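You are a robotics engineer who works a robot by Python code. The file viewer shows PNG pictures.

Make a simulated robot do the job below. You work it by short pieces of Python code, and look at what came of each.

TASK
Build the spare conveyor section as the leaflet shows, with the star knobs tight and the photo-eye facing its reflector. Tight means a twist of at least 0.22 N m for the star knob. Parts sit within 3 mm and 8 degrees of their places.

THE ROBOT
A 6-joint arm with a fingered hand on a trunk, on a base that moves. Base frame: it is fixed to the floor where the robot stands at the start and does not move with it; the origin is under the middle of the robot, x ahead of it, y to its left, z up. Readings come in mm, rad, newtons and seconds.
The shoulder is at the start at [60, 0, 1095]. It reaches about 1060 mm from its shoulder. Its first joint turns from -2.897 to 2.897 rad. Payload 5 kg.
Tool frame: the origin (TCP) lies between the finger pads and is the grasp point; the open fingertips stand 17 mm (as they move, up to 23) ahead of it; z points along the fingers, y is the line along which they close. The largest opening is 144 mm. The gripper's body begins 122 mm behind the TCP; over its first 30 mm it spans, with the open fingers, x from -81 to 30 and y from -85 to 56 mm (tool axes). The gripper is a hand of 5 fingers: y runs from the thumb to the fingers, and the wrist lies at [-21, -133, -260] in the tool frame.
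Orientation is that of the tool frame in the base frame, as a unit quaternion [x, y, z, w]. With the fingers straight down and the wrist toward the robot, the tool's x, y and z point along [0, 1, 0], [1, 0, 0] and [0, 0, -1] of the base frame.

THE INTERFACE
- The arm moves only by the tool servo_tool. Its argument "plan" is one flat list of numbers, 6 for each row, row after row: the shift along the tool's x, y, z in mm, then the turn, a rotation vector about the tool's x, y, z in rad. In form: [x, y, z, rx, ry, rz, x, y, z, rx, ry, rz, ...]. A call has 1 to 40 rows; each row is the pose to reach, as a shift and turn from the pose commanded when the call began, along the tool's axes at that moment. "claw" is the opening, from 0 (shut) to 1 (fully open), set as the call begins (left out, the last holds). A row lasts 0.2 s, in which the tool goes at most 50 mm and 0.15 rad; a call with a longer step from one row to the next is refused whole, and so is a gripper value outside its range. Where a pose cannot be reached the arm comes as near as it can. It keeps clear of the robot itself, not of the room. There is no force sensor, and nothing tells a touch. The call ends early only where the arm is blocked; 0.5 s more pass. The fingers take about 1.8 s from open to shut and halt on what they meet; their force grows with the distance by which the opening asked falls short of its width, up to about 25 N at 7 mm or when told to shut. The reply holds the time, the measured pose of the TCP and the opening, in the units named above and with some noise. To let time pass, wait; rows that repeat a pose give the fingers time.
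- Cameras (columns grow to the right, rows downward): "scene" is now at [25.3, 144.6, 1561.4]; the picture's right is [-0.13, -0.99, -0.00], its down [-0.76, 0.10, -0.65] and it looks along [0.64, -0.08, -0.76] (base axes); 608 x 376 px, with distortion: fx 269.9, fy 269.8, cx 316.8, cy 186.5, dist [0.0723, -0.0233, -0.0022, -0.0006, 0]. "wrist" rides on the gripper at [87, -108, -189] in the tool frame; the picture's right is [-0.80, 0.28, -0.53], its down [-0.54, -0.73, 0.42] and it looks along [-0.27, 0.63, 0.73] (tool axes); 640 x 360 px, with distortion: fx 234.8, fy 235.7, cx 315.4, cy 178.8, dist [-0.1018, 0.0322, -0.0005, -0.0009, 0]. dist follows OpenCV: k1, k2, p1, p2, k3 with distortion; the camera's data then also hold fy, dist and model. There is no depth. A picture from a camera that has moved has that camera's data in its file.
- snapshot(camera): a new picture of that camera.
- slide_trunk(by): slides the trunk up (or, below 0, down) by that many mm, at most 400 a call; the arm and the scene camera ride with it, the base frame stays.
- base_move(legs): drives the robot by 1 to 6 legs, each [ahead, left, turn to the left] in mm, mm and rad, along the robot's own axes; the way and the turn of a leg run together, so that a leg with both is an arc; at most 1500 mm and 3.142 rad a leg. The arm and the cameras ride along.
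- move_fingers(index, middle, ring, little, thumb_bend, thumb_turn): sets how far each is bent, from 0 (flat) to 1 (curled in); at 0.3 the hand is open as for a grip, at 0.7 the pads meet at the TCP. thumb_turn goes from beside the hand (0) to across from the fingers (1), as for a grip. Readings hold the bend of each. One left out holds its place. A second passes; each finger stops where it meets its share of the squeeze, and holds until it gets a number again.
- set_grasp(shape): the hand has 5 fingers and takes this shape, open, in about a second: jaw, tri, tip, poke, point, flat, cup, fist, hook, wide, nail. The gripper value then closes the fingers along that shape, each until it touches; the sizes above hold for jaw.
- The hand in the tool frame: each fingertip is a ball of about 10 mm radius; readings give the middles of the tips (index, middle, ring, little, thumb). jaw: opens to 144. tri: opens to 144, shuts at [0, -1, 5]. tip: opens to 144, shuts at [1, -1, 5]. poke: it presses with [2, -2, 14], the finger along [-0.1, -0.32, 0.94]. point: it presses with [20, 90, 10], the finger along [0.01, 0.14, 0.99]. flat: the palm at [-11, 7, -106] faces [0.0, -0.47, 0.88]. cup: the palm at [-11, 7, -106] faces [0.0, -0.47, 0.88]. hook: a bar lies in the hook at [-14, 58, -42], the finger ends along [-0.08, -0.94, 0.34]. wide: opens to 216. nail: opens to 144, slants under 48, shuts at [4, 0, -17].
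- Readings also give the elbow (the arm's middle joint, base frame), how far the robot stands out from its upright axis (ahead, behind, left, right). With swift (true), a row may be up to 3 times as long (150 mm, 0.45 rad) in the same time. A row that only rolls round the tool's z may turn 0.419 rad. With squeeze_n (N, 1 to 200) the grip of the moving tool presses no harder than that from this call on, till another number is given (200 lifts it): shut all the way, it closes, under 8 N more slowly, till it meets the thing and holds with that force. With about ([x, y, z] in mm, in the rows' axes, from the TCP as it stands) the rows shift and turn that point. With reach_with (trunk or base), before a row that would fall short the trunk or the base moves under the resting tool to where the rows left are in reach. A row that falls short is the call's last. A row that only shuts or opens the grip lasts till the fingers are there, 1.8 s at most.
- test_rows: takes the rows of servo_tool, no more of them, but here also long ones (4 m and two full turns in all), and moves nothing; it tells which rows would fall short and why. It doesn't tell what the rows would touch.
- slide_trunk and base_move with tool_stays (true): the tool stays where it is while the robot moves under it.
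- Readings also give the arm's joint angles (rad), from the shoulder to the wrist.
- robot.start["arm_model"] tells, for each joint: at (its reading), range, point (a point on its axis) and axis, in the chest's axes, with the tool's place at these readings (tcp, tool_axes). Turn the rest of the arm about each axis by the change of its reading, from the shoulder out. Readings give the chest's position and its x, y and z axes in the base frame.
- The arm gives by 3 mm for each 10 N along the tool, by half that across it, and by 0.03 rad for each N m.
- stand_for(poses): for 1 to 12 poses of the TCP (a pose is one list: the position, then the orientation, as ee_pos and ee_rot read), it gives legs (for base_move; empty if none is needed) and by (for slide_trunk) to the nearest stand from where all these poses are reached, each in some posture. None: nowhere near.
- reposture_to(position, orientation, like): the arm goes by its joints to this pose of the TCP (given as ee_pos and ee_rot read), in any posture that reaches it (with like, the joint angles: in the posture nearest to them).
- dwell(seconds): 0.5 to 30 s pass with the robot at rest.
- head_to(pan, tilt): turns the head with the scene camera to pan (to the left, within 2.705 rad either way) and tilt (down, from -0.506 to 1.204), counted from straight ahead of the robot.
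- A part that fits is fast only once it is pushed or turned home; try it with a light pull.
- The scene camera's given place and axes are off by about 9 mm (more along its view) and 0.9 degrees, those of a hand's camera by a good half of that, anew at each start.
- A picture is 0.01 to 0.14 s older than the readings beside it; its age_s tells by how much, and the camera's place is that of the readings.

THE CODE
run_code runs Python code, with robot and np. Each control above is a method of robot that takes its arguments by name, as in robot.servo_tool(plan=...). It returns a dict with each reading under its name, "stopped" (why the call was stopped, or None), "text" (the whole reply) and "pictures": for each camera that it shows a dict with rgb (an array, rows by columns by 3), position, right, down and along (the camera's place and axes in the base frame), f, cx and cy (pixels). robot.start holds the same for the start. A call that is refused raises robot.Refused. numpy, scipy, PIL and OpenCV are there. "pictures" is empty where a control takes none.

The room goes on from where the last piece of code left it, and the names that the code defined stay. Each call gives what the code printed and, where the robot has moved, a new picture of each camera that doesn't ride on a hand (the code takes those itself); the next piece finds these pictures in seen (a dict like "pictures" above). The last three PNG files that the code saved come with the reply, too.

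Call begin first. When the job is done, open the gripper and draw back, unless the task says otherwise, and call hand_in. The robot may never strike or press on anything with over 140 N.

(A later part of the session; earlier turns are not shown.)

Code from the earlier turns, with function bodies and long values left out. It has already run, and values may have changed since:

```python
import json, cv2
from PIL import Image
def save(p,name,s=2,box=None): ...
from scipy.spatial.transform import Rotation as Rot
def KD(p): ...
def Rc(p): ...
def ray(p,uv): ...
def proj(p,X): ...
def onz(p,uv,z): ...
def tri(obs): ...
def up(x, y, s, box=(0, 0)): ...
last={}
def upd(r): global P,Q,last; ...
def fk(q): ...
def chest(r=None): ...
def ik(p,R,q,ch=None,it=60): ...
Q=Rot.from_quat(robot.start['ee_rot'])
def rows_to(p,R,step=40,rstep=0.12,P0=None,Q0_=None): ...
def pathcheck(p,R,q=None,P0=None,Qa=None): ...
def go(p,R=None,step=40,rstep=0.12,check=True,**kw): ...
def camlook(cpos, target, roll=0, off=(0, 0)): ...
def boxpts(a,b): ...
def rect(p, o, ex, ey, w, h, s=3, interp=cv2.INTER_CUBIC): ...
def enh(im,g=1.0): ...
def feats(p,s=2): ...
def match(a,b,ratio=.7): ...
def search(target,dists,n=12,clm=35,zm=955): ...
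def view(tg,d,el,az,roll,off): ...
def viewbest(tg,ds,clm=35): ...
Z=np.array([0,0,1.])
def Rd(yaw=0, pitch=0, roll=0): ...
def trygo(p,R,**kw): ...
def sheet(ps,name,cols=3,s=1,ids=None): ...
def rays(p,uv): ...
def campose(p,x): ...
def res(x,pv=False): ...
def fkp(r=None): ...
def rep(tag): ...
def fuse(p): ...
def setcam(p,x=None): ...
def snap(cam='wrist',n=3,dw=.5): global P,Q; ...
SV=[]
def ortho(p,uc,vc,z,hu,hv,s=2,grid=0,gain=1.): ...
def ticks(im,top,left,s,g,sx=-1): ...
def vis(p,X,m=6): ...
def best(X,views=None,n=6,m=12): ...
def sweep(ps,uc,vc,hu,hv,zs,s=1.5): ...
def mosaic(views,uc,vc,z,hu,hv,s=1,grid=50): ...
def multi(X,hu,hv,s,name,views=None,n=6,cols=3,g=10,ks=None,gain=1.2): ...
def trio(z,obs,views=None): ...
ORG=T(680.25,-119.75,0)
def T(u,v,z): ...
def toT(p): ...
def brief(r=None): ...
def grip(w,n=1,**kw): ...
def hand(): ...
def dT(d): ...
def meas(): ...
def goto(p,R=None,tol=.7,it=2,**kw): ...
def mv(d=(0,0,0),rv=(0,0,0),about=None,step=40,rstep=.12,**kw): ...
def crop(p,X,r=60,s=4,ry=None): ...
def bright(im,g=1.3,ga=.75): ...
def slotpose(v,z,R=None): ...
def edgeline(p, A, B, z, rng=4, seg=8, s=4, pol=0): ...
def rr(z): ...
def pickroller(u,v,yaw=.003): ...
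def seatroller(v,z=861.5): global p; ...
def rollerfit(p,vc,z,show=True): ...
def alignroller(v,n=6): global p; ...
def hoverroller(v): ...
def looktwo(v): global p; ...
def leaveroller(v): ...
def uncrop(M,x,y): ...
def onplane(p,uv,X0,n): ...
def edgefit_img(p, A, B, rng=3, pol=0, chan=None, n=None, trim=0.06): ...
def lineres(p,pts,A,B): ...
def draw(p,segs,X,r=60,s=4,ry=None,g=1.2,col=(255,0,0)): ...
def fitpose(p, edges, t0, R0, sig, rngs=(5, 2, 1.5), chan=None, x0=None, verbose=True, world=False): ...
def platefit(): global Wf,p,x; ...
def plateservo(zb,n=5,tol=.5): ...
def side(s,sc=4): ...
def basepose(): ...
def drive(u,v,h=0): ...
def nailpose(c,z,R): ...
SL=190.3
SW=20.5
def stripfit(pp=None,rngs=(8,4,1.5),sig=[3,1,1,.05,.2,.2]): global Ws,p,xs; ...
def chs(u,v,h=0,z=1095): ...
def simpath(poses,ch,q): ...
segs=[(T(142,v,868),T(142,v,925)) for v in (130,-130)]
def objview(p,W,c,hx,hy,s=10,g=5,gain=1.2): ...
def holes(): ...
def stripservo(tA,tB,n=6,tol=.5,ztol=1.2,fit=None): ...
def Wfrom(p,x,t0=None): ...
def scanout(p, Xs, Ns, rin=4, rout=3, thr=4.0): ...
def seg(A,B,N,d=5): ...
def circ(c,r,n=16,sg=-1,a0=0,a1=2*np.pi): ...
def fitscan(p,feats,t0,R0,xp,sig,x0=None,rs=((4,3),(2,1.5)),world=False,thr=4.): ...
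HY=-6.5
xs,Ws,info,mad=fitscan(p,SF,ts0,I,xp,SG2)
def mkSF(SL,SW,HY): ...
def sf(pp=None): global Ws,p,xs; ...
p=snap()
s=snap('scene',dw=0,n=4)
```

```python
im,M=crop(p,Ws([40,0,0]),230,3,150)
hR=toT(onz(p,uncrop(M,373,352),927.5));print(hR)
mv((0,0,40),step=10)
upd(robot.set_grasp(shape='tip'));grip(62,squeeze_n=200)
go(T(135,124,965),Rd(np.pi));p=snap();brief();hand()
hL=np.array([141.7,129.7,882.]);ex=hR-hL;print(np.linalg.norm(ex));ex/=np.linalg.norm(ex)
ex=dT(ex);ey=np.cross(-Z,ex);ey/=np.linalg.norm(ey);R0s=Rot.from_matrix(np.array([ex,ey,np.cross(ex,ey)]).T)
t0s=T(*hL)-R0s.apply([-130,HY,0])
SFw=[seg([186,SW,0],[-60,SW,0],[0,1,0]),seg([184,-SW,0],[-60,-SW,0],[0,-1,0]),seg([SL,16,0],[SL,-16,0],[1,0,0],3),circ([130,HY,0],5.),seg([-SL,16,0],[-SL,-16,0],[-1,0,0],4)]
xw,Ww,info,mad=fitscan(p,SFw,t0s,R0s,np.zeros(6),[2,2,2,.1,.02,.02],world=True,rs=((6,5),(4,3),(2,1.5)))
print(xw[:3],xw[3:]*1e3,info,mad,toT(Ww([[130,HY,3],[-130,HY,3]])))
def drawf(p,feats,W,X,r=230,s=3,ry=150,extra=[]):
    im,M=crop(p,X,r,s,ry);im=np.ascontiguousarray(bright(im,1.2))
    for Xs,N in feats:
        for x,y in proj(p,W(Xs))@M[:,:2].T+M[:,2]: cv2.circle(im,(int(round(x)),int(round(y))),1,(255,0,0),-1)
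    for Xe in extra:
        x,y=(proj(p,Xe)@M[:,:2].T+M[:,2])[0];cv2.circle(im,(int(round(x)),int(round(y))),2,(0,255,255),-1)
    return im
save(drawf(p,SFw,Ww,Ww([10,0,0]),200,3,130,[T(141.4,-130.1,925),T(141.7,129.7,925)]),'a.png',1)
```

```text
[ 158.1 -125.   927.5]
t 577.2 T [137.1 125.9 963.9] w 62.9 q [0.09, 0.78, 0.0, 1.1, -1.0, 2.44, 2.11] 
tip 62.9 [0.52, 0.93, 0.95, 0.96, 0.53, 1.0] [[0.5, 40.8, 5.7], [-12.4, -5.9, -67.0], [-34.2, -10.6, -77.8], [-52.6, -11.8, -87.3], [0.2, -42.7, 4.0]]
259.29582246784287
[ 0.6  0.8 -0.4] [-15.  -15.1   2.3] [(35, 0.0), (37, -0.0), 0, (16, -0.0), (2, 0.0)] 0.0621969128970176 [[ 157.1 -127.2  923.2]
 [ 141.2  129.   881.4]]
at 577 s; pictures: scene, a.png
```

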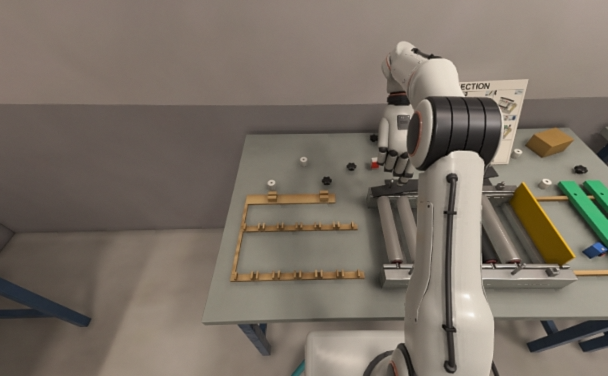

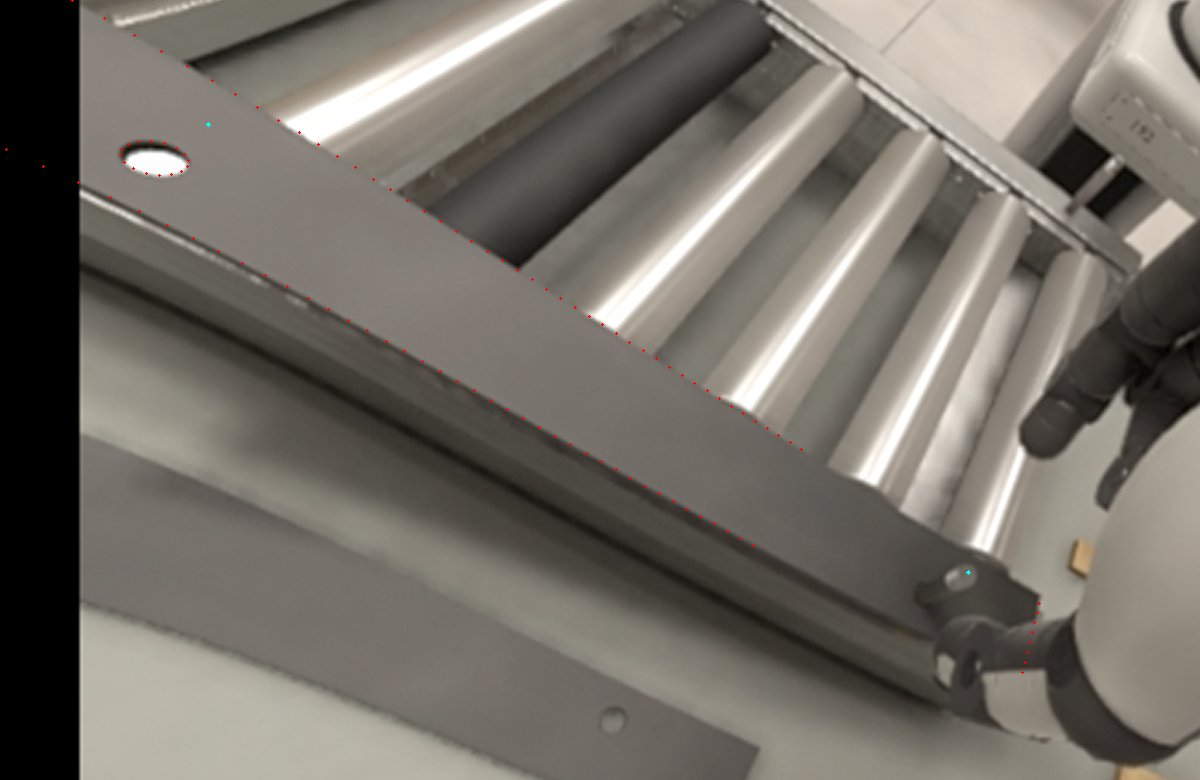

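```python
c=Ww([-130.5,0,1.5]);ex=Ww([1,0,0])-Ww([0,0,0]);yw=np.arctan2(toT(Ww([0,1,0]))[1]-toT(Ww([0,0,0]))[1],toT(Ww([0,1,0]))[0]-toT(Ww([0,0,0]))[0]);print(toT(c),yw)
RT=Rd(yw,0,.13);print(RT.apply([1,0,0]),ex)
grip(54)
tp=c-RT.apply([.4,-1,4.5])
goto(tp+Z*45,RT);brief()
go(tp,RT,step=8);meas();brief();hand()
goto(tp,RT,it=1);brief()
p=snap();save(drawf(p,SFw,Ww,P,120,4,80),'a.png',1)
```

```text
[134.7 129.3 882.9] -3.081911873650616
[ 0.3 -1.   0.1] [ 0.3 -0.9  0.2]
t 581.6 T [132.5 130.4 932.8] w 54.0 q [0.02, 0.78, 0.0, 1.2, -0.98, 2.26, 2.29] 
t 583.7 T [131.6 129.1 887.8] w 54.0 q [0.03, 0.83, 0.0, 1.23, -0.89, 2.12, 2.39] 
tip 54.0 [0.54, 0.93, 0.95, 0.96, 0.55, 1.0] [[0.2, 37.4, 5.8], [-11.4, -6.3, -67.1], [-34.2, -10.6, -77.8], [-50.6, -12.1, -87.9], [-0.2, -38.2, 3.8]]
t 585.5 T [134.  130.9 887.1] w 54.0 q [0.03, 0.84, 0.0, 1.22, -0.9, 2.13, 2.39]
at 586 s; pictures: scene, a.png
```

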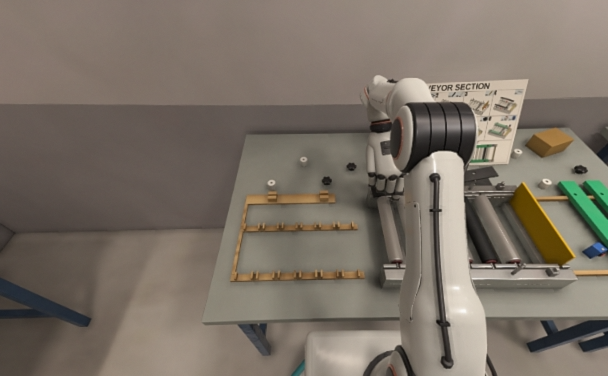

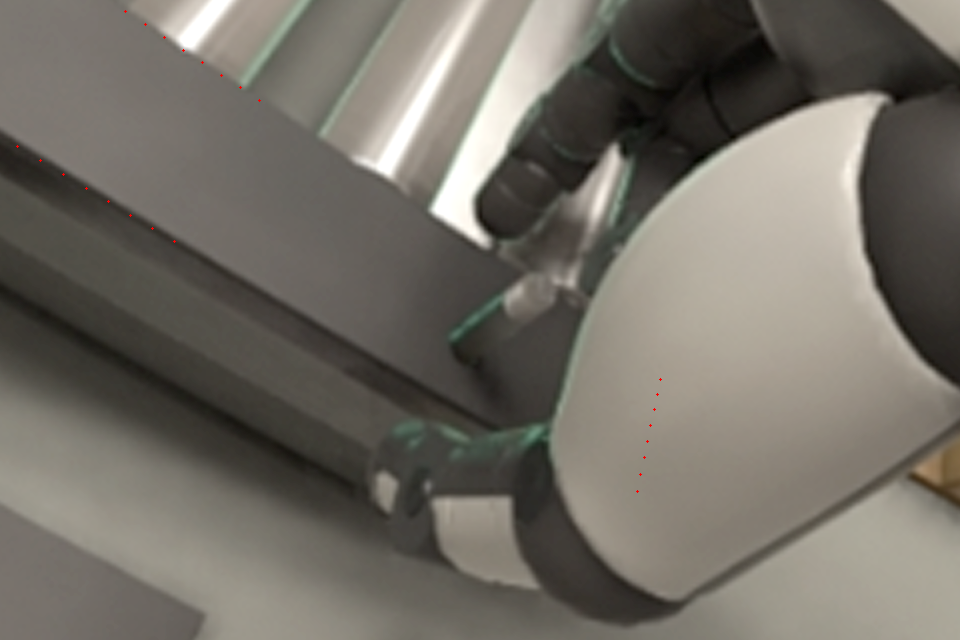

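```python
grip(0,n=2,squeeze_n=18);p=snap();brief();hand()
SFw=[seg([150,SW,0],[-80,SW,0],[0,1,0]),seg([150,-SW,0],[-95,-SW,0],[0,-1,0]),circ([130,HY,0],5.)]
def wfit(guess=None,sig=[1,2,2,.03,.02,.02],rs=((6,5),(4,3),(2,1.5))):
    # world fit, starting from the last pose moved along with the hand
    global Ww,p,HP
    o=Ww([0,0,0]);R=Rot.from_matrix((Ww(np.eye(3))-o).T)
    p=snap()
    if guess is None:
        dR=p['Q']*HP[1].inv();o=p['P']+dR.apply(o-HP[0]);R=dR*R
    x_,W_,info,mad=fitscan(p,SFw,o,R,np.zeros(6),sig,world=True,rs=rs)
    h=toT(W_([[130,HY,3],[-130,HY,3]]));print(x_[:3],x_[3:]*1e3,info,round(mad,2),h.ravel(),last['width'])
    Ww=W_;HP=(p['P'],p['Q']);return h
h=wfit(guess=0)
mv((0,0,15),(.058,0,0),about=P,step=3);h=wfit()
save(drawf(p,SFw,Ww,Ww([10,0,0]),200,3,130,[T(141.4,-130.1,925),T(141.7,129.7,925)]),'a.png',1)
```

```text
t 588.2 T [133.  130.  887.8] w 33.2 q [0.03, 0.84, 0.0, 1.22, -0.9, 2.13, 2.39] 
tip 33.2 [0.6, 1.0, 1.0, 1.0, 0.6, 1.0] [[0.8, 26.4, 5.6], [-11.8, -4.3, -82.5], [-36.2, -7.6, -92.1], [-52.8, -7.7, -99.9], [0.1, -29.8, 3.8]]
[ 0.4  0.5 -1.3] [ 4.9 12.1 -4.7] [(33, -0.0), (41, 0.0), (5, -0.2)] 0.05 [ 157.3 -127.1  926.1  140.1  128.4  881.3] 33.2
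[ 0.1 -0.2  0.2] [-2.   6.6 -3.9] [(34, -0.0), (41, 0.0), (4, -0.0)] 0.04 [ 157.8 -129.1  925.9  139.3  128.4  894.6] 32.3
at 591 s; pictures: scene, a.png
```

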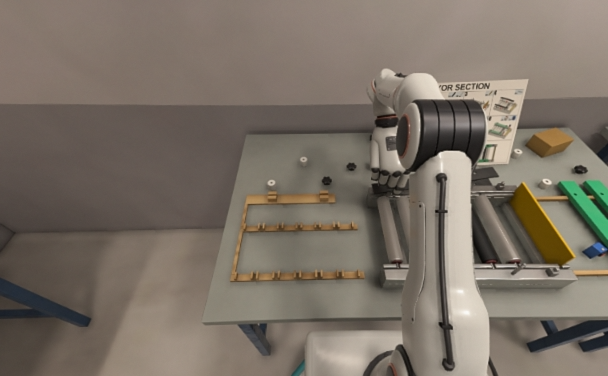

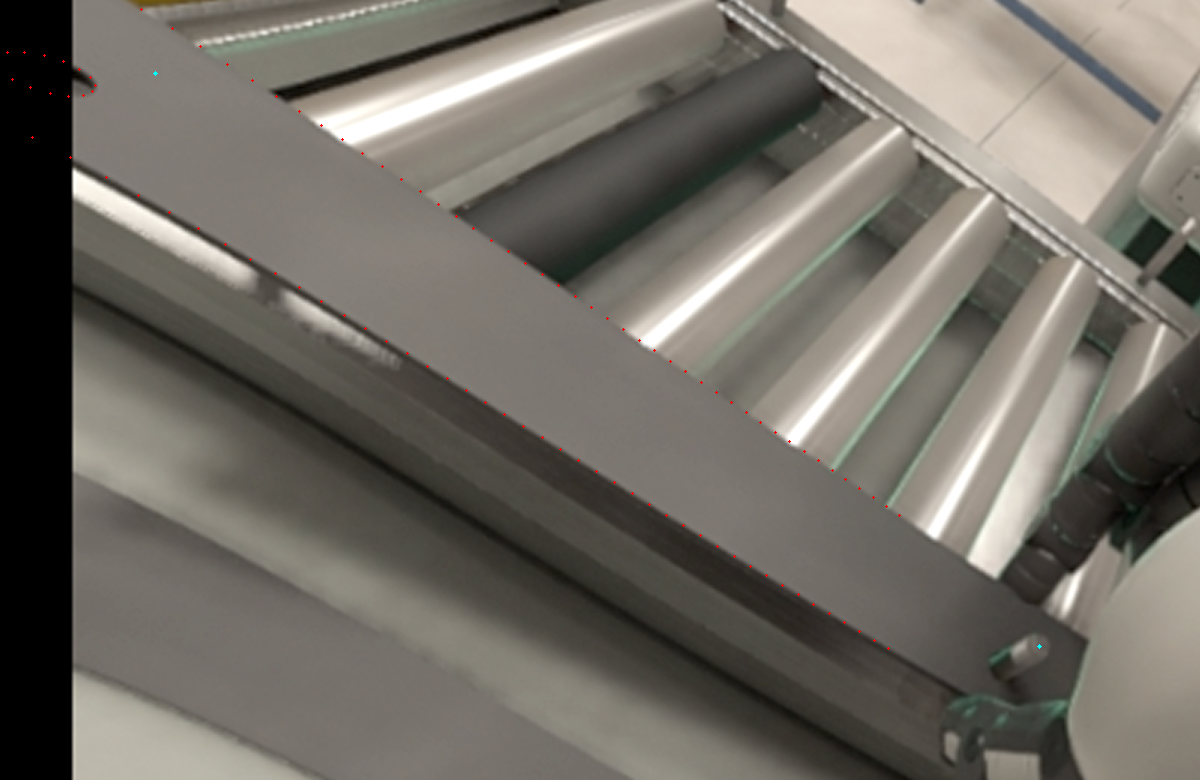

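```python
mv((1.3,.5,18),(.069,0,0),about=P,step=3);h=wfit()
SLt=T(141.7,129.7,913)
mv((0,0,0),(0,0,-(h[0,0]-141.4)/260*.75),about=SLt,rstep=.01);h=wfit(rs=((9,8),(4,3),(2,1.5)))
save(drawf(p,SFw,Ww,Ww([10,0,0]),200,3,130,[T(141.4,-130.1,925),T(141.7,129.7,925)]),'a.png',1)
```

```text
[ 0.1  2.  -0.2] [9.6 3.8 9.5] [(33, -0.0), (42, 0.0), (6, -0.0)] 0.1 [ 157.7 -129.6  925.1  140.6  129.5  911.7] 31.9
[-0.1 -4.4  2. ] [ -9.5  -5.1 -42.2] [(32, -0.0), (40, -0.0), 0] 0.07 [ 156.5 -129.7  923.8  140.1  129.5  910.6] 31.9
at 595 s; pictures: scene, a.png
```

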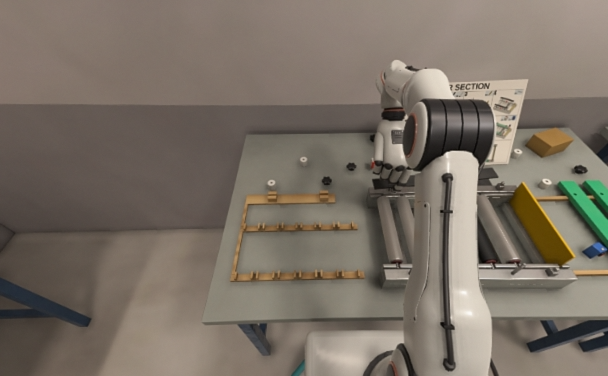

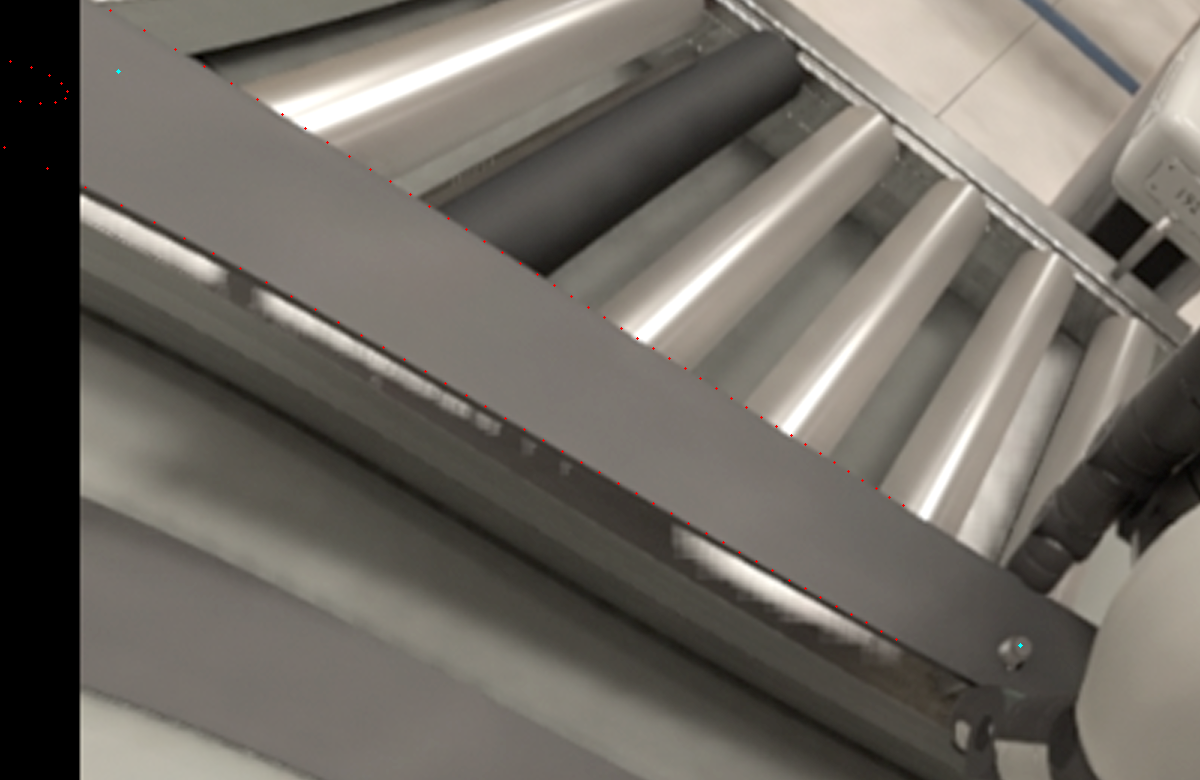

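```python
grip(0,n=1,squeeze_n=200)
for k in range(5):
    mv((0,0,0),(0,0,-.025),about=SLt,rstep=.009);h=wfit(guess=0,rs=((9,8),(4,3),(2,1.5)))
    if h[0,2]<921 or h[0,0]<140: break
hand()
save(drawf(p,SFw,Ww,Ww([10,0,0]),200,3,130,[T(141.4,-130.1,925),T(141.7,129.7,925)]),'a.png',1)
```

```text
[-0.6  0.9  5.7] [139.3 -88.1  43.6] [(37, 0.3), (41, 0.0), (1, 0.0)] 0.18 [ 151.1 -129.7  907.3  144.5  130.   917.7] 32.9
tip 32.9 [0.6, 1.0, 1.0, 1.0, 0.6, 1.0] [[0.2, 25.9, 6.1], [-12.0, -3.4, -84.1], [-35.7, -6.2, -92.9], [-52.8, -7.7, -99.9], [-0.4, -28.8, 4.0]]
at 597 s; pictures: scene, a.png
```

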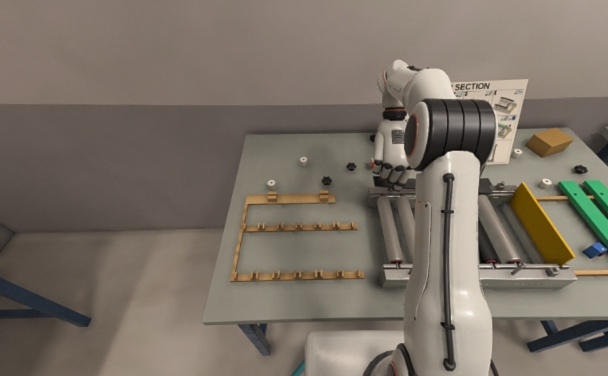

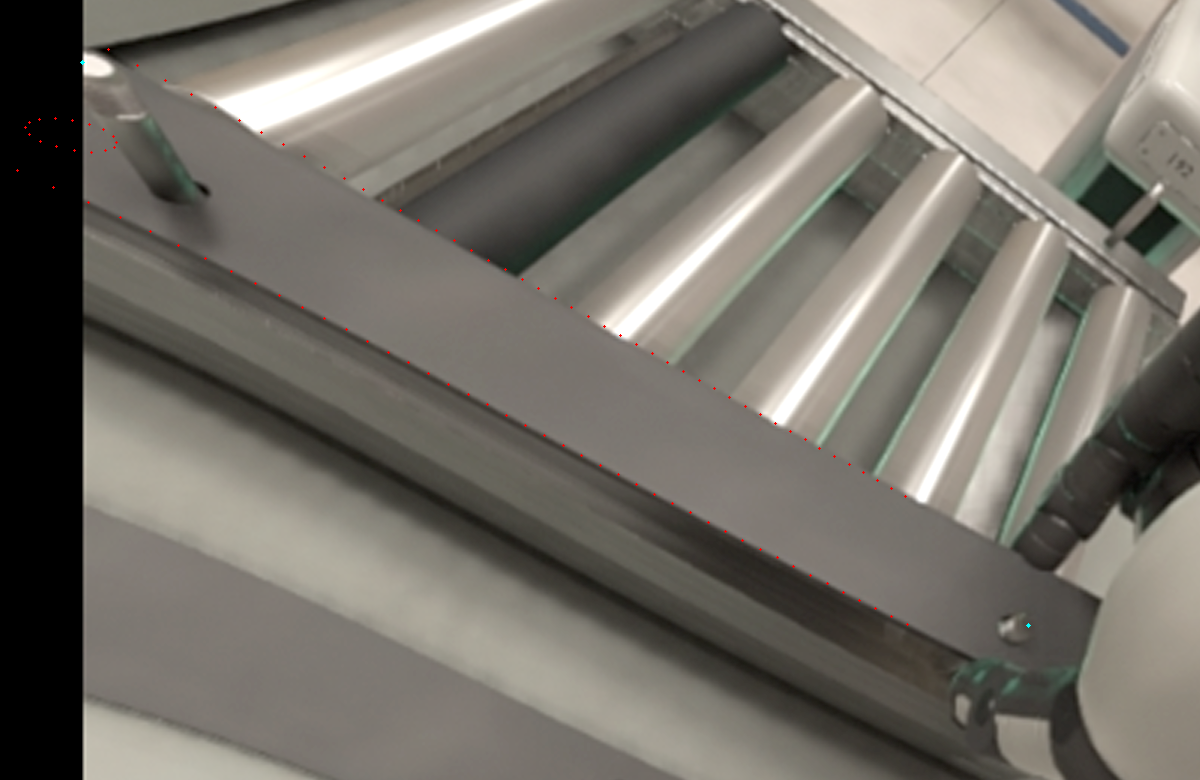

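```python
mv((0,0,-15),step=3);meas();brief()
mv((0,0,-14),step=3);meas();brief();hand()
grip(56);mv((0,0,60),step=12)
go(T(90,60,975),Rd(-2.6));p=snap();s=snap('scene',dw=0,n=4)
save(bright(crop(p,T(140,0,871),200,3,120)[0]),'a.png',1)
go(T(110,-30,990),Rd(-1.2));go(T(110,-30,990),Rd(-.3,-.2));p2=snap()
sheet([ortho(pp,140,0,871,35,215,4,20,1.2) for pp in (p,p2)],'a.png',1)
```

```text
t 598.5 T [136.6 132.2 904.3] w 30.0 q [0.09, 0.83, 0.0, 1.18, -0.83, 2.2, 2.29] 
t 600.3 T [137.1 131.5 895.5] w 27.4 q [0.09, 0.84, 0.0, 1.18, -0.82, 2.18, 2.31] 
tip 27.4 [0.7, 1.0, 1.0, 1.0, 0.62, 1.0] [[1.8, 13.2, 1.8], [-12.0, -3.4, -84.1], [-35.7, -6.2, -92.9], [-52.8, -7.7, -99.9], [0.5, -19.1, 0.6]]
at 611 s; pictures: scene, a.png
```

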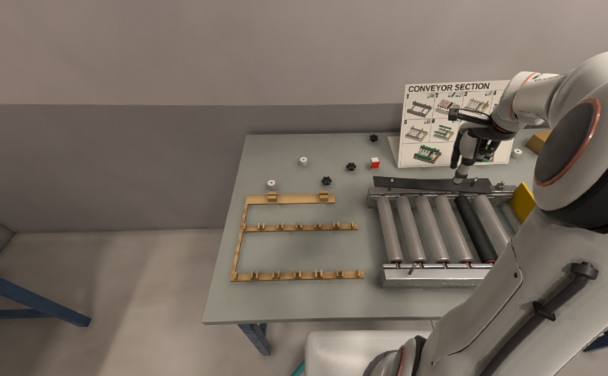

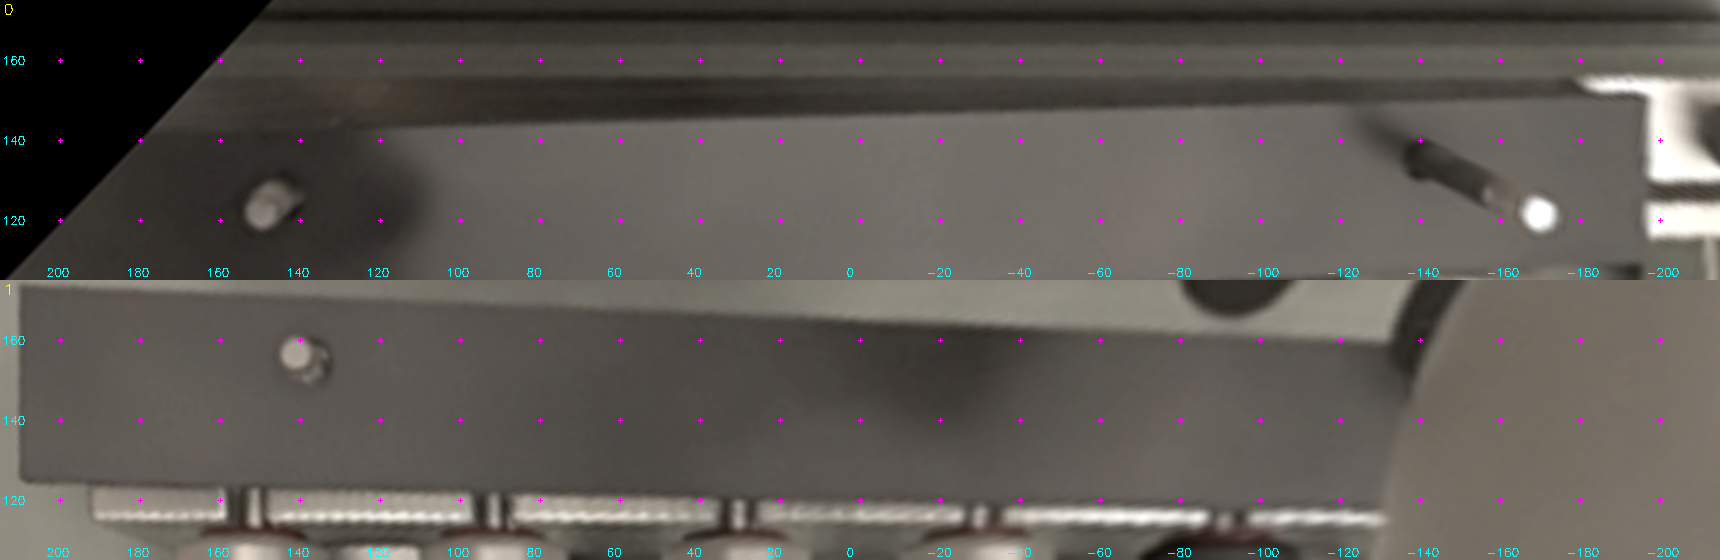

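```python
go(T(20,-90,990),Rd(-.35,.3));p3=snap()
print(toT(p3['position']))
hL=np.array([141.7,129.7,917.]);hR=np.array([141.4,-130,888.]);ex=dT(hL-hR);ex/=np.linalg.norm(ex);ey=np.cross(-Z,ex);ey/=np.linalg.norm(ey)
R0s=Rot.from_matrix(np.array([ex,ey,np.cross(ex,ey)]).T);t0s=T(*(hL+hR)/2)-R0s.apply([0,-HY,0])
SFv=[seg([186,SW,0],[-100,SW,0],[0,1,0]),seg([184,-SW,0],[-100,-SW,0],[0,-1,0]),seg([SL,16,0],[SL,-16,0],[1,0,0],3)]
for pp in (p2,p3):
    xw,Ww,info,mad=fitscan(pp,SFv,t0s,R0s,np.zeros(6),[1,.7,5,.05,.04,.004],world=True,rs=((6,5),(4,3),(2,1.5)))
    print(xw[:3],xw[3:]*1e3,info,mad,toT(Ww([[130,-HY,3],[-130,-HY,3]])).ravel())
save(drawf(p3,SFv,Ww,Ww([50,0,0]),180,4,110),'a.png',1)
```

```text
[ -97.    42.6 1137.1]
[-1.9 -0.5 -0.9] [-32.2   3.4   4.3] [(57, -0.1), (55, -0.1), (10, 0.0)] 0.09628219426257492 [ 141.8  127.3  915.3  140.4 -131.   885.6]
[ 0.  -0.  -0.5] [-20.2   5.4  -0.3] [(55, 0.0), (53, -0.0), 0] 0.04412699635569297 [ 141.7  129.2  915.3  141.5 -129.   885.1]
at 614 s; pictures: scene, a.png
```

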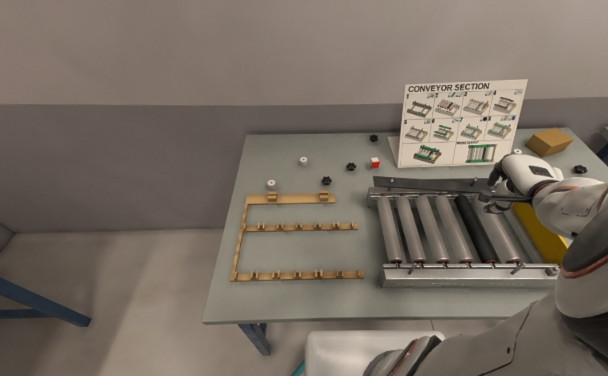

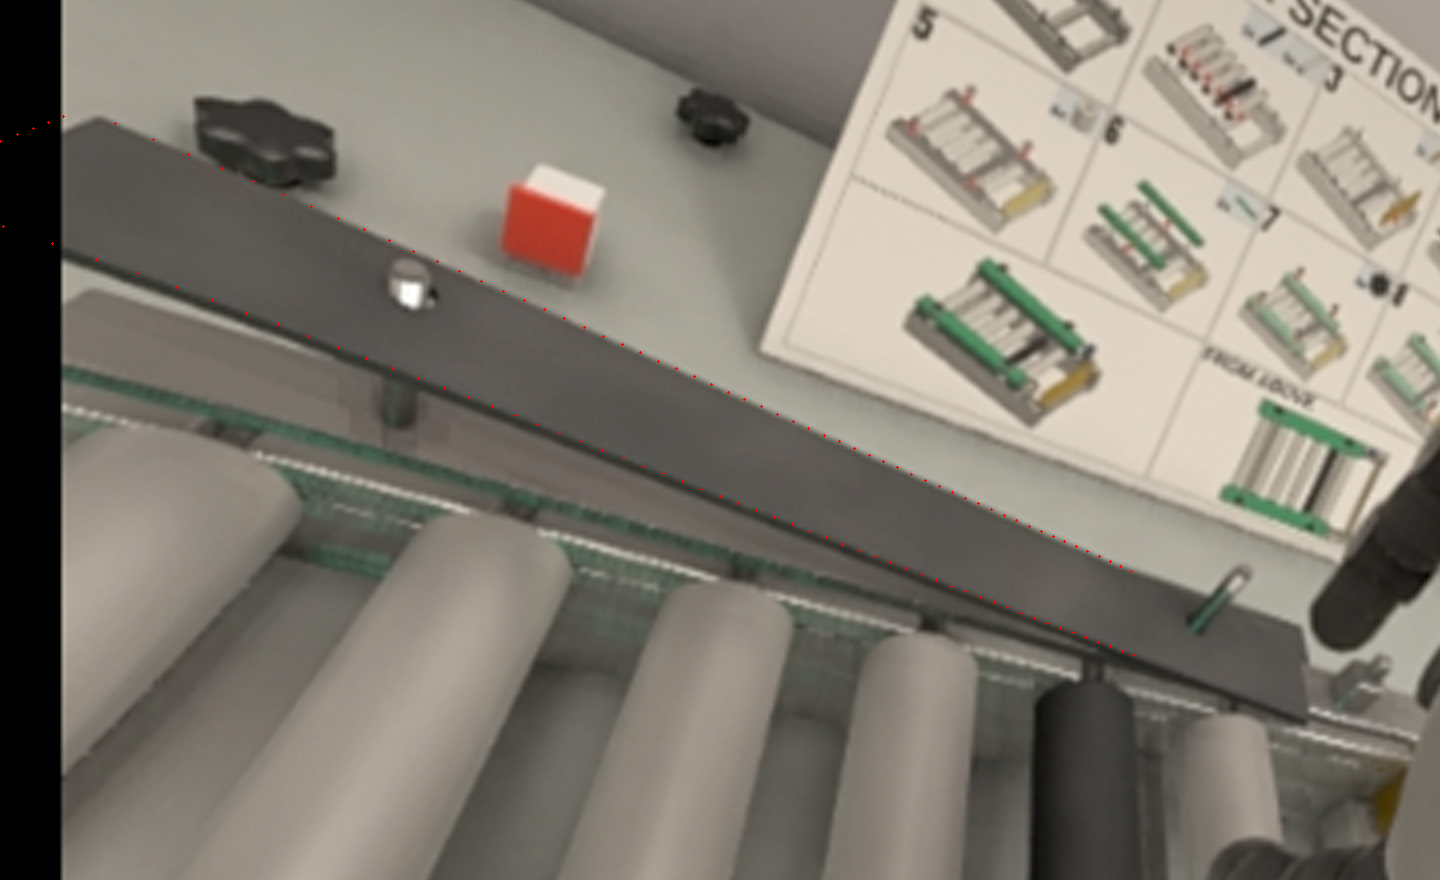

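```python
upd(robot.set_grasp(shape='poke'));hand()
RK=Rd(0)
def pokepose(u,v,z,R): return T(u,v,z)-R.apply([2,-2,14])
go(pokepose(141.5,110,975,RK),RK)
goto(pokepose(141.5,110,922,RK),RK,step=12);brief()
z0=P[2];zc=z0
for k in range(6):
    mv((0,0,-3),step=3);zc-=3;p=snap()
    tip=toT(P+Q.apply(np.array(last['fingertips'][0])+[0,0,10]))
    xw,W_,info,mad=fitscan(p,[seg([186,SW,0],[150,SW,0],[0,1,0],3),seg([184,-SW,0],[150,-SW,0],[0,-1,0],3),seg([SL,16,0],[SL,-16,0],[1,0,0],3)],t0s,R0s,np.zeros(6),[1,.7,5,.05,.002,.004],world=True)
    print(round(zc-P[2],1),tip,xw[:3],info,round(mad,2))
    if sum(i[0] for i in info if i)<18 or abs(xw[2])>4: break
save(drawf(p,SFv,Ww,Ww([100,0,0]),150,4,100),'a.png',1)
```

```text
poke 0.1 [0.7, 0.92, 0.93, 0.93, 1.0, 0.96] [[3.4, 3.2, 4.5], [-13.1, -4.5, -63.8], [-35.6, -9.9, -72.9], [-54.8, -12.1, -80.1], [13.4, -1.1, -56.3]]
t 622.1 T [142.9 108.1 935.8] w 0.1 q [0.29, 0.17, 0.0, 2.11, 0.59, 0.34, -0.98] 
-0.4 [144.4 110.7 919. ] [-0.7 -0.5 -1.5] [(12, -0.0), (9, 0.0), (10, 0.0)] 0.07
-0.8 [141.8 113.6 916.8] [-0.1  0.2 -0. ] [(12, 0.0), (5, 0.0), (10, 0.0)] 0.05
-5.2 [142.4 110.4 918.5] [-0.3  0.2 -1.2] [(12, -0.0), (6, -0.0), (10, 0.0)] 0.05
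-7.5 [143.6 110.9 918. ] [-0.2  0.2 -0.3] [(12, -0.0), (6, -0.0), (10, 0.0)] 0.03
-10.3 [146.1 110.  917.9] [-0.7  0.1  0.5] [(12, 0.0), (6, 0.0), (10, 0.0)] 0.05
-12.6 [144.6 111.8 916.9] [ 0.   0.2 -0. ] [(12, -0.0), (6, -0.0), (10, 0.0)] 0.04
at 630 s; pictures: scene, a.png
```

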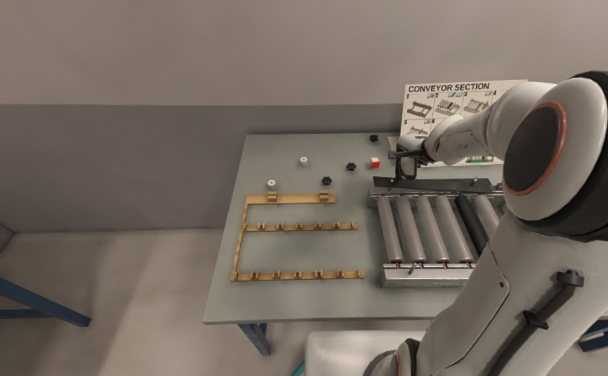

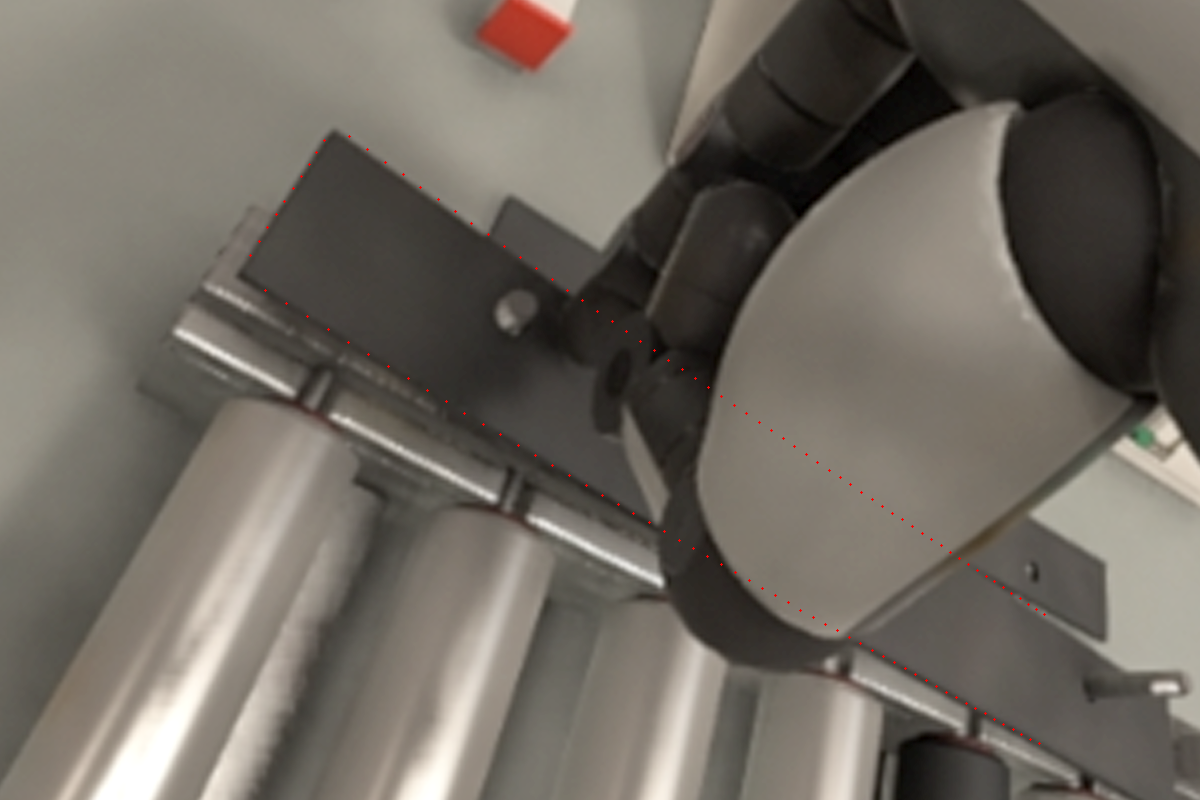

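```python
mv((0,0,25),step=5);mv((0,0,60))
upd(robot.set_grasp(shape='tip'));grip(54)
go(T(200,120,1010),Rd(-.8))
for bv in (150,100,50):
    q0,e=ik(T(200,bv-94,1010),Rd(-.8),last['joint angles'],chs(-460,bv))
    print(bv,simpath([((200,bv-94,1010),-.8),((135,-60,1000),-2),((135,-128,980),-np.pi),((135,-128,886),-np.pi)],chs(-460,bv),q0))
```

```text
150 ([0.37, 1.0, 0.0, 0.93, -1.06, 2.29, 1.95], 0.0, 0.2)
100 ([0.3, 0.94, 0.0, 1.04, -0.98, 2.23, 2.06], 0.0001, 0.18)
50 ([0.23, 0.89, 0.0, 1.12, -0.91, 2.19, 2.16], 0.0001, 0.17)
at 637 s; pictures: scene
```

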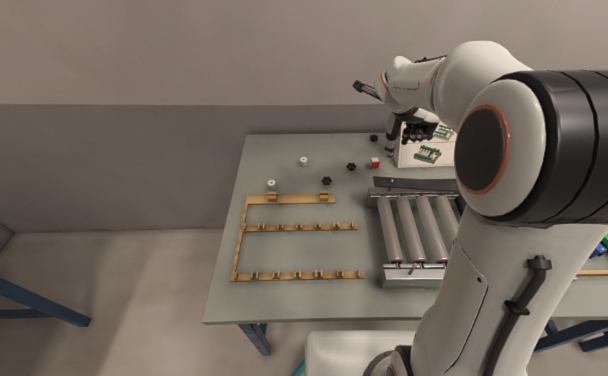

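```python
drive(-465,50)
go(T(135,-60,1000),Rd(-2));go(T(135,-128,980),Rd(-3.13))
RT=Rd(np.pi)
tp=T(135,-127,881.5)-RT.apply([.4,-1,5])
goto(tp+Z*50,RT);brief();p=snap()
a=[ortho(p,142,-130,925,15,15,10,5,1.1),ortho(p,142,-223,900,15,15,10,5,1.)]
go(tp,RT,step=8);goto(tp,RT,it=1);brief();hand()
p=snap();sheet(a+[bright(crop(p,P,90,4,60)[0])],'a.png',3,.75)
```

```text
base [-465.568, 52.175, -0.007] None
t 647.1 T [ 133.1 -126.8  936.7] w 54.6 q [0.22, 0.85, 0.0, 1.06, -1.04, 2.37, 2.03] 
t 651.6 T [ 132.6 -126.7  887.1] w 54.6 q [0.22, 0.89, 0.0, 1.11, -0.92, 2.2, 2.15] 
tip 54.6 [0.55, 0.93, 0.95, 0.96, 0.55, 1.0] [[1.1, 38.0, 6.3], [-13.4, -5.8, -66.7], [-36.3, -9.7, -78.6], [-51.7, -11.8, -86.7], [-0.4, -39.2, 4.6]]
at 652 s; pictures: scene, a.png
```

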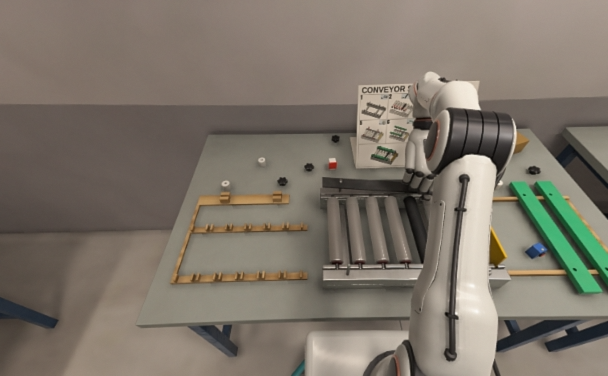

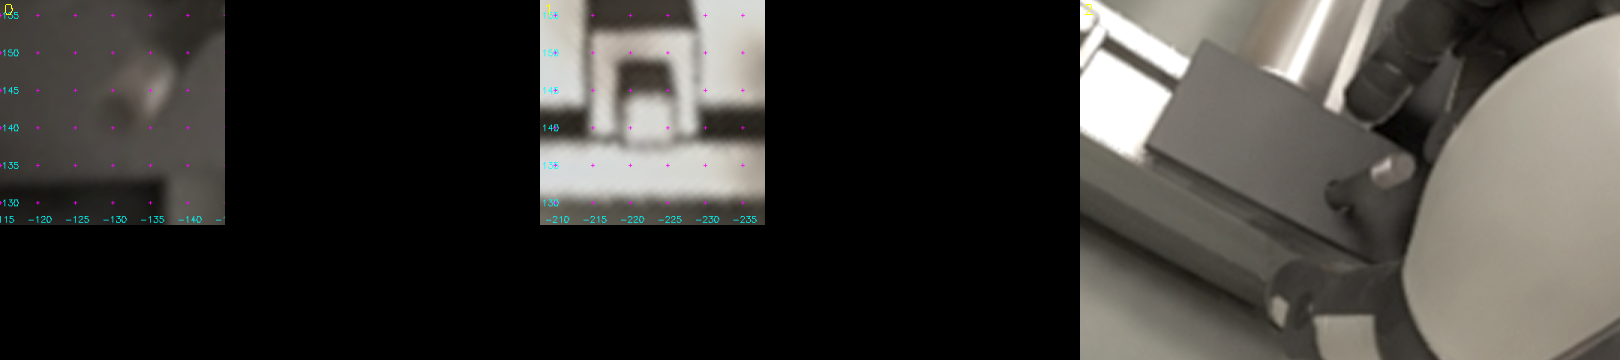

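```python
def sc(X,r=60,s=5,ry=25): 
    s_=snap('scene',dw=0,n=3);return bright(crop(s_,X,r,s,ry)[0])
def leftdark():
    s_=snap('scene',dw=0,n=2);return crop(s_,T(142,150,905),12,1,14)[0].astype(float)
ref=leftdark();ims=[sc(T(142,60,900))]
grip(0,n=2,squeeze_n=15);meas();brief();hand()
for k in range(6):
    d=np.abs(leftdark()-ref).mean();print(round(d,1),toT(P),last['width'])
    if d>6: break
    mv((0,0,4),step=2);meas()
ims.append(sc(T(142,60,900)))
p=snap();sheet(ims+[bright(crop(p,P,75,4,32)[0])],'a.png',3)
```

```text
t 655.0 T [ 132.6 -126.8  886.1] w 33.5 q [0.22, 0.89, 0.0, 1.11, -0.91, 2.2, 2.15] 
tip 33.5 [0.61, 1.0, 1.0, 1.0, 0.6, 1.0] [[-0.5, 24.8, 5.0], [-12.1, -2.8, -83.1], [-35.2, -6.3, -93.4], [-53.5, -8.1, -99.6], [-0.1, -29.8, 4.3]]
2.8 [ 132.6 -126.8  886.1] 33.5
3.5 [ 132.7 -126.3  888.5] 32.5
3.1 [ 133.8 -125.7  902.8] 27.1
3.3 [ 132.9 -125.   903.6] 23.3
3.2 [ 132.6 -125.6  904.7] 22.5
3.8 [ 135.  -125.2  908.6] 16.8
at 663 s; pictures: scene, a.png
```

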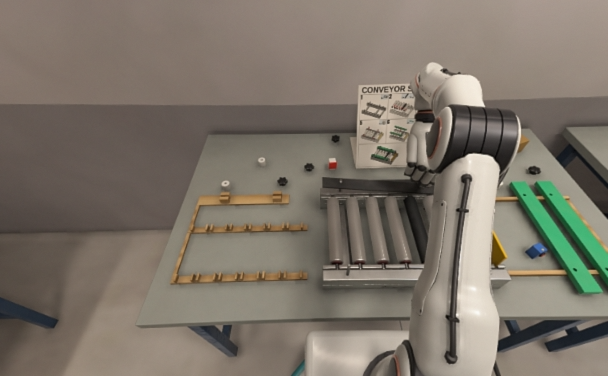

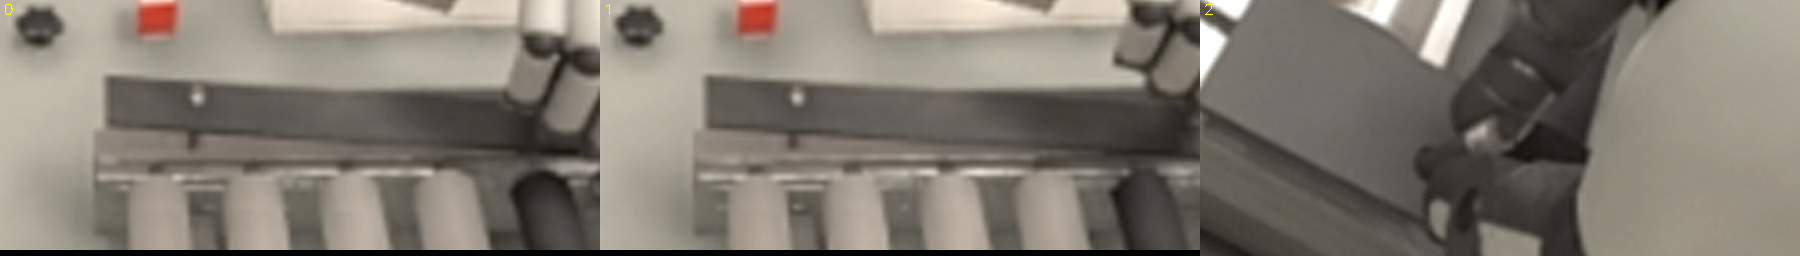

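```python
grip(54,squeeze_n=200);mv((0,0,70),step=12)
go(T(135,-60,1000),Rd(-2));go(T(160,120,1010),Rd(-.6))
upd(robot.set_grasp(shape='poke'))
RK=Rd(-.3,.12)
go(pokepose(140,181,965,RK),RK)
goto(pokepose(140,181,929,RK),RK,step=12);brief()
ref=leftdark()
zc=P[2]
for k in range(9):
    mv((0,0,-3),step=3);zc-=3;p=snap()
    tip=toT(P+Q.apply(np.array(last['fingertips'][0]))-Z*10)
    print(round(zc-P[2],1),tip,last['fingertips'][0],last['stopped'])
    if tip[2]<915 or last['stopped'] or abs(tip[0]-141)>9 or tip[1]>188: break
sheet([sc(T(142,60,900)),bright(crop(p,P,75,4,32)[0])],'a.png',3)
```

```text
t 680.0 T [140.8 178.5 944.3] w 0.0 q [-0.39, 0.14, 0.0, 2.19, -1.37, 0.56, 1.58] 
0.5 [142.7 180.7 927.3] [2.5, 1.4, 3.7] None
0.5 [143.1 180.7 924.3] [2.5, 1.4, 3.7] None
-1.9 [142.5 182.9 923.6] [4.4, -0.4, 3.6] None
-3.9 [142.4 181.  922.3] [2.3, 0.0, 3.9] None
-2.2 [128.8 190.2 922.2] [6.7, -14.9, -2.5] None
at 686 s; pictures: scene, a.png
```

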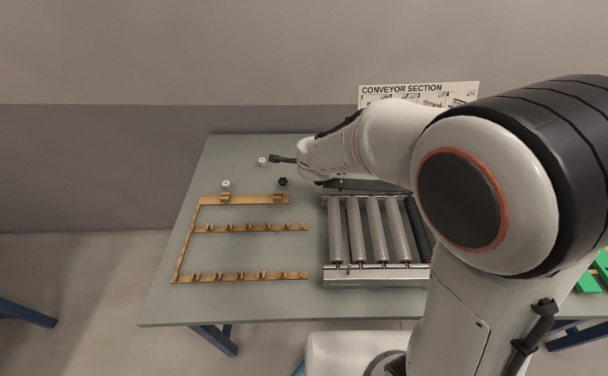

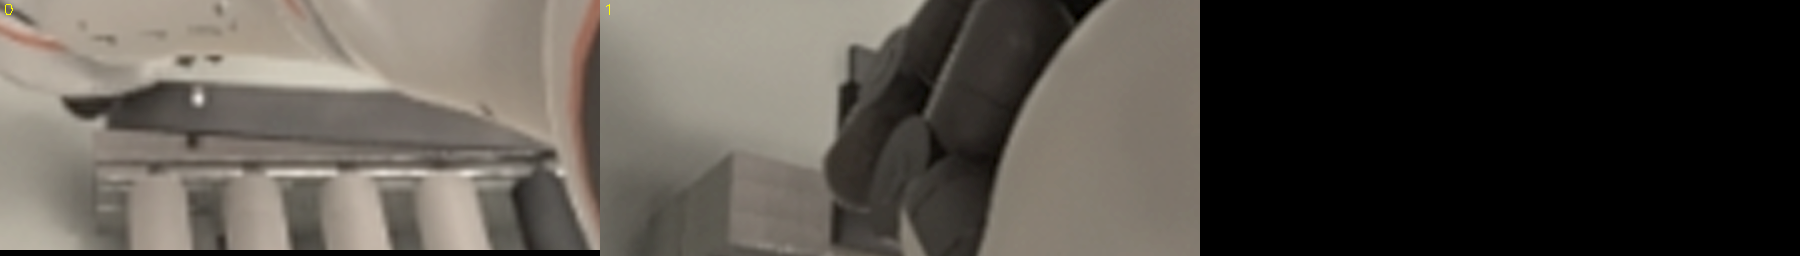

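```python
mv((0,0,50),step=8)
upd(robot.set_grasp(shape='tri'));grip(0,squeeze_n=200);hand()
RK=Rd(0,.07,.11);print(toT(ORG+RK.apply([1,0,0])))
def presspose(u,v,z,R): return T(u,v,z)-R.apply([0,-1,15.5])
trygo(presspose(140.5,170,965,RK),RK)
goto(presspose(140.5,170,927,RK),RK,step=12);brief()
zc=P[2]
for k in range(10):
    mv((0,0,-3),step=3);zc-=3;p=snap()
    ft=np.array(last['fingertips'])[[0,1,4]];tips=toT(P+Q.apply(ft)-Z*10);tip=(tips[0]+tips[1])/4+tips[2]/2
    print(round(zc-P[2],1),tip,ft.ravel(),last['stopped'])
    if tip[2]<914 or last['stopped'] or abs(tip[0]-141)>6: break
sheet([sc(T(142,60,900)),bright(crop(p,P,75,4,32)[0])],'a.png',3)
```

```text
tri 0.1 [0.71, 0.71, 0.96, 0.97, 0.7, 1.0] [[12.3, 4.9, 5.3], [-13.0, 4.9, 5.2], [-35.1, -10.3, -80.5], [-51.6, -11.0, -89.4], [-0.8, -8.3, 4.4]]
[-0.   1.   0.1]
t 698.9 T [140.1 168.1 942.1] w 0.1 q [-0.17, 0.1, 0.0, 2.22, -0.22, 0.1, 0.36] 
-1.1 [139.5 168.8 926.3] [ 10.7   5.1   5.3 -11.    3.5   4.5  -0.1  -6.    2.7] None
-0.7 [139.7 170.  923.1] [ 10.7   5.1   5.3 -11.2   4.2   4.2  -0.1  -6.    2.7] None
-3.7 [139.8 170.  923. ] [ 10.7   5.1   5.3 -11.2   4.2   4.2  -0.1  -6.    2.7] None
-6.8 [139.7 170.9 923.3] [ 10.7   5.1   5.3 -11.1   4.2   3.6  -0.1  -6.    2.7] None
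-9.9 [139.5 171.4 923.6] [ 11.5   3.9   4.5 -11.1   4.2   3.6  -0.1  -6.    2.7] None
1.6 [139.3 170.5 908.9] [ 10.7   5.7   5.2 -11.1   4.2   3.6  -0.1  -6.    2.7] None
at 705 s; pictures: scene, a.png
```

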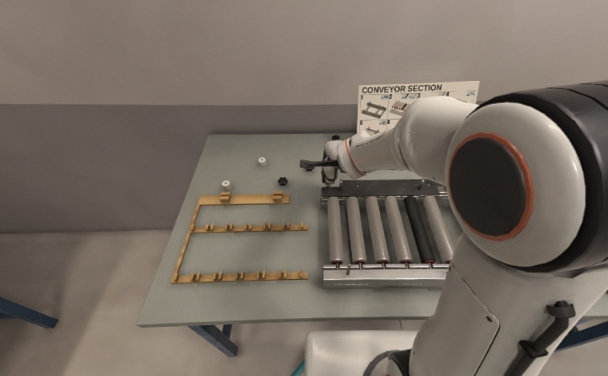

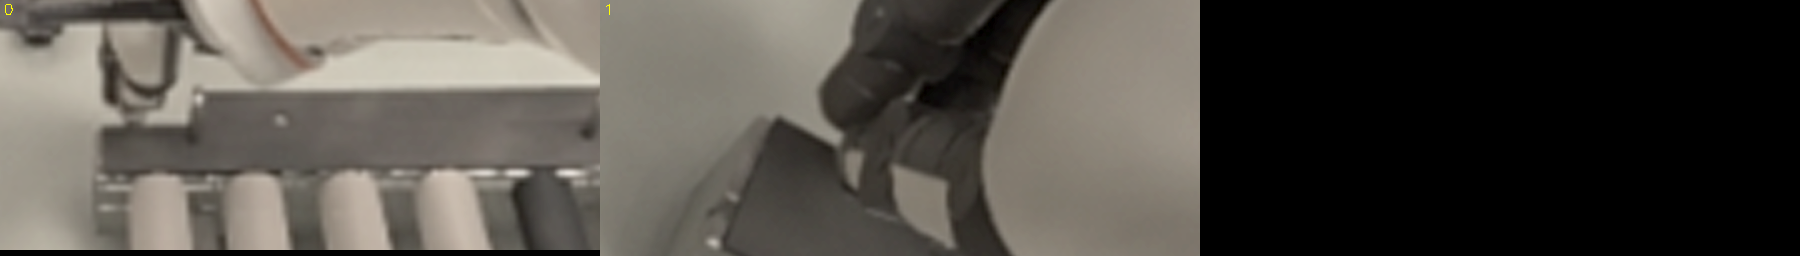

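```python
mv((0,0,60),step=12)
upd(robot.set_grasp(shape='fist'))
n0=len(SV)
for (u,v,z,y,pi,ro) in [(250,60,975,-.5,-.1,0),(270,-130,985,-.3,-.1,0),(300,130,950,-.1,-.1,0),(330,240,930,-.5,0,0)]:
    if trygo(T(u,v,z),Rd(y,pi,ro)): SV.append(snap())
print(n0,len(SV),[toT(p['position']) for p in SV[n0:]])
sheet([ortho(SV[k],140,0,871,30,215,4,20,1.2) for k in (n0,n0+1)],'a.png',1)
Image.fromarray(mosaic(SV[n0:]+[SV[38],SV[36]],310,150,804,200,440,2,20)).save('b.png')
```

```text
41 45 [array([ 210.6,  173.1, 1170. ]), array([ 213.3,  -21.7, 1182.4]), array([ 219. ,  218.9, 1143.3]), array([ 279.1,  366.4, 1116.6])]
at 718 s; pictures: scene, a.png, b.png
```

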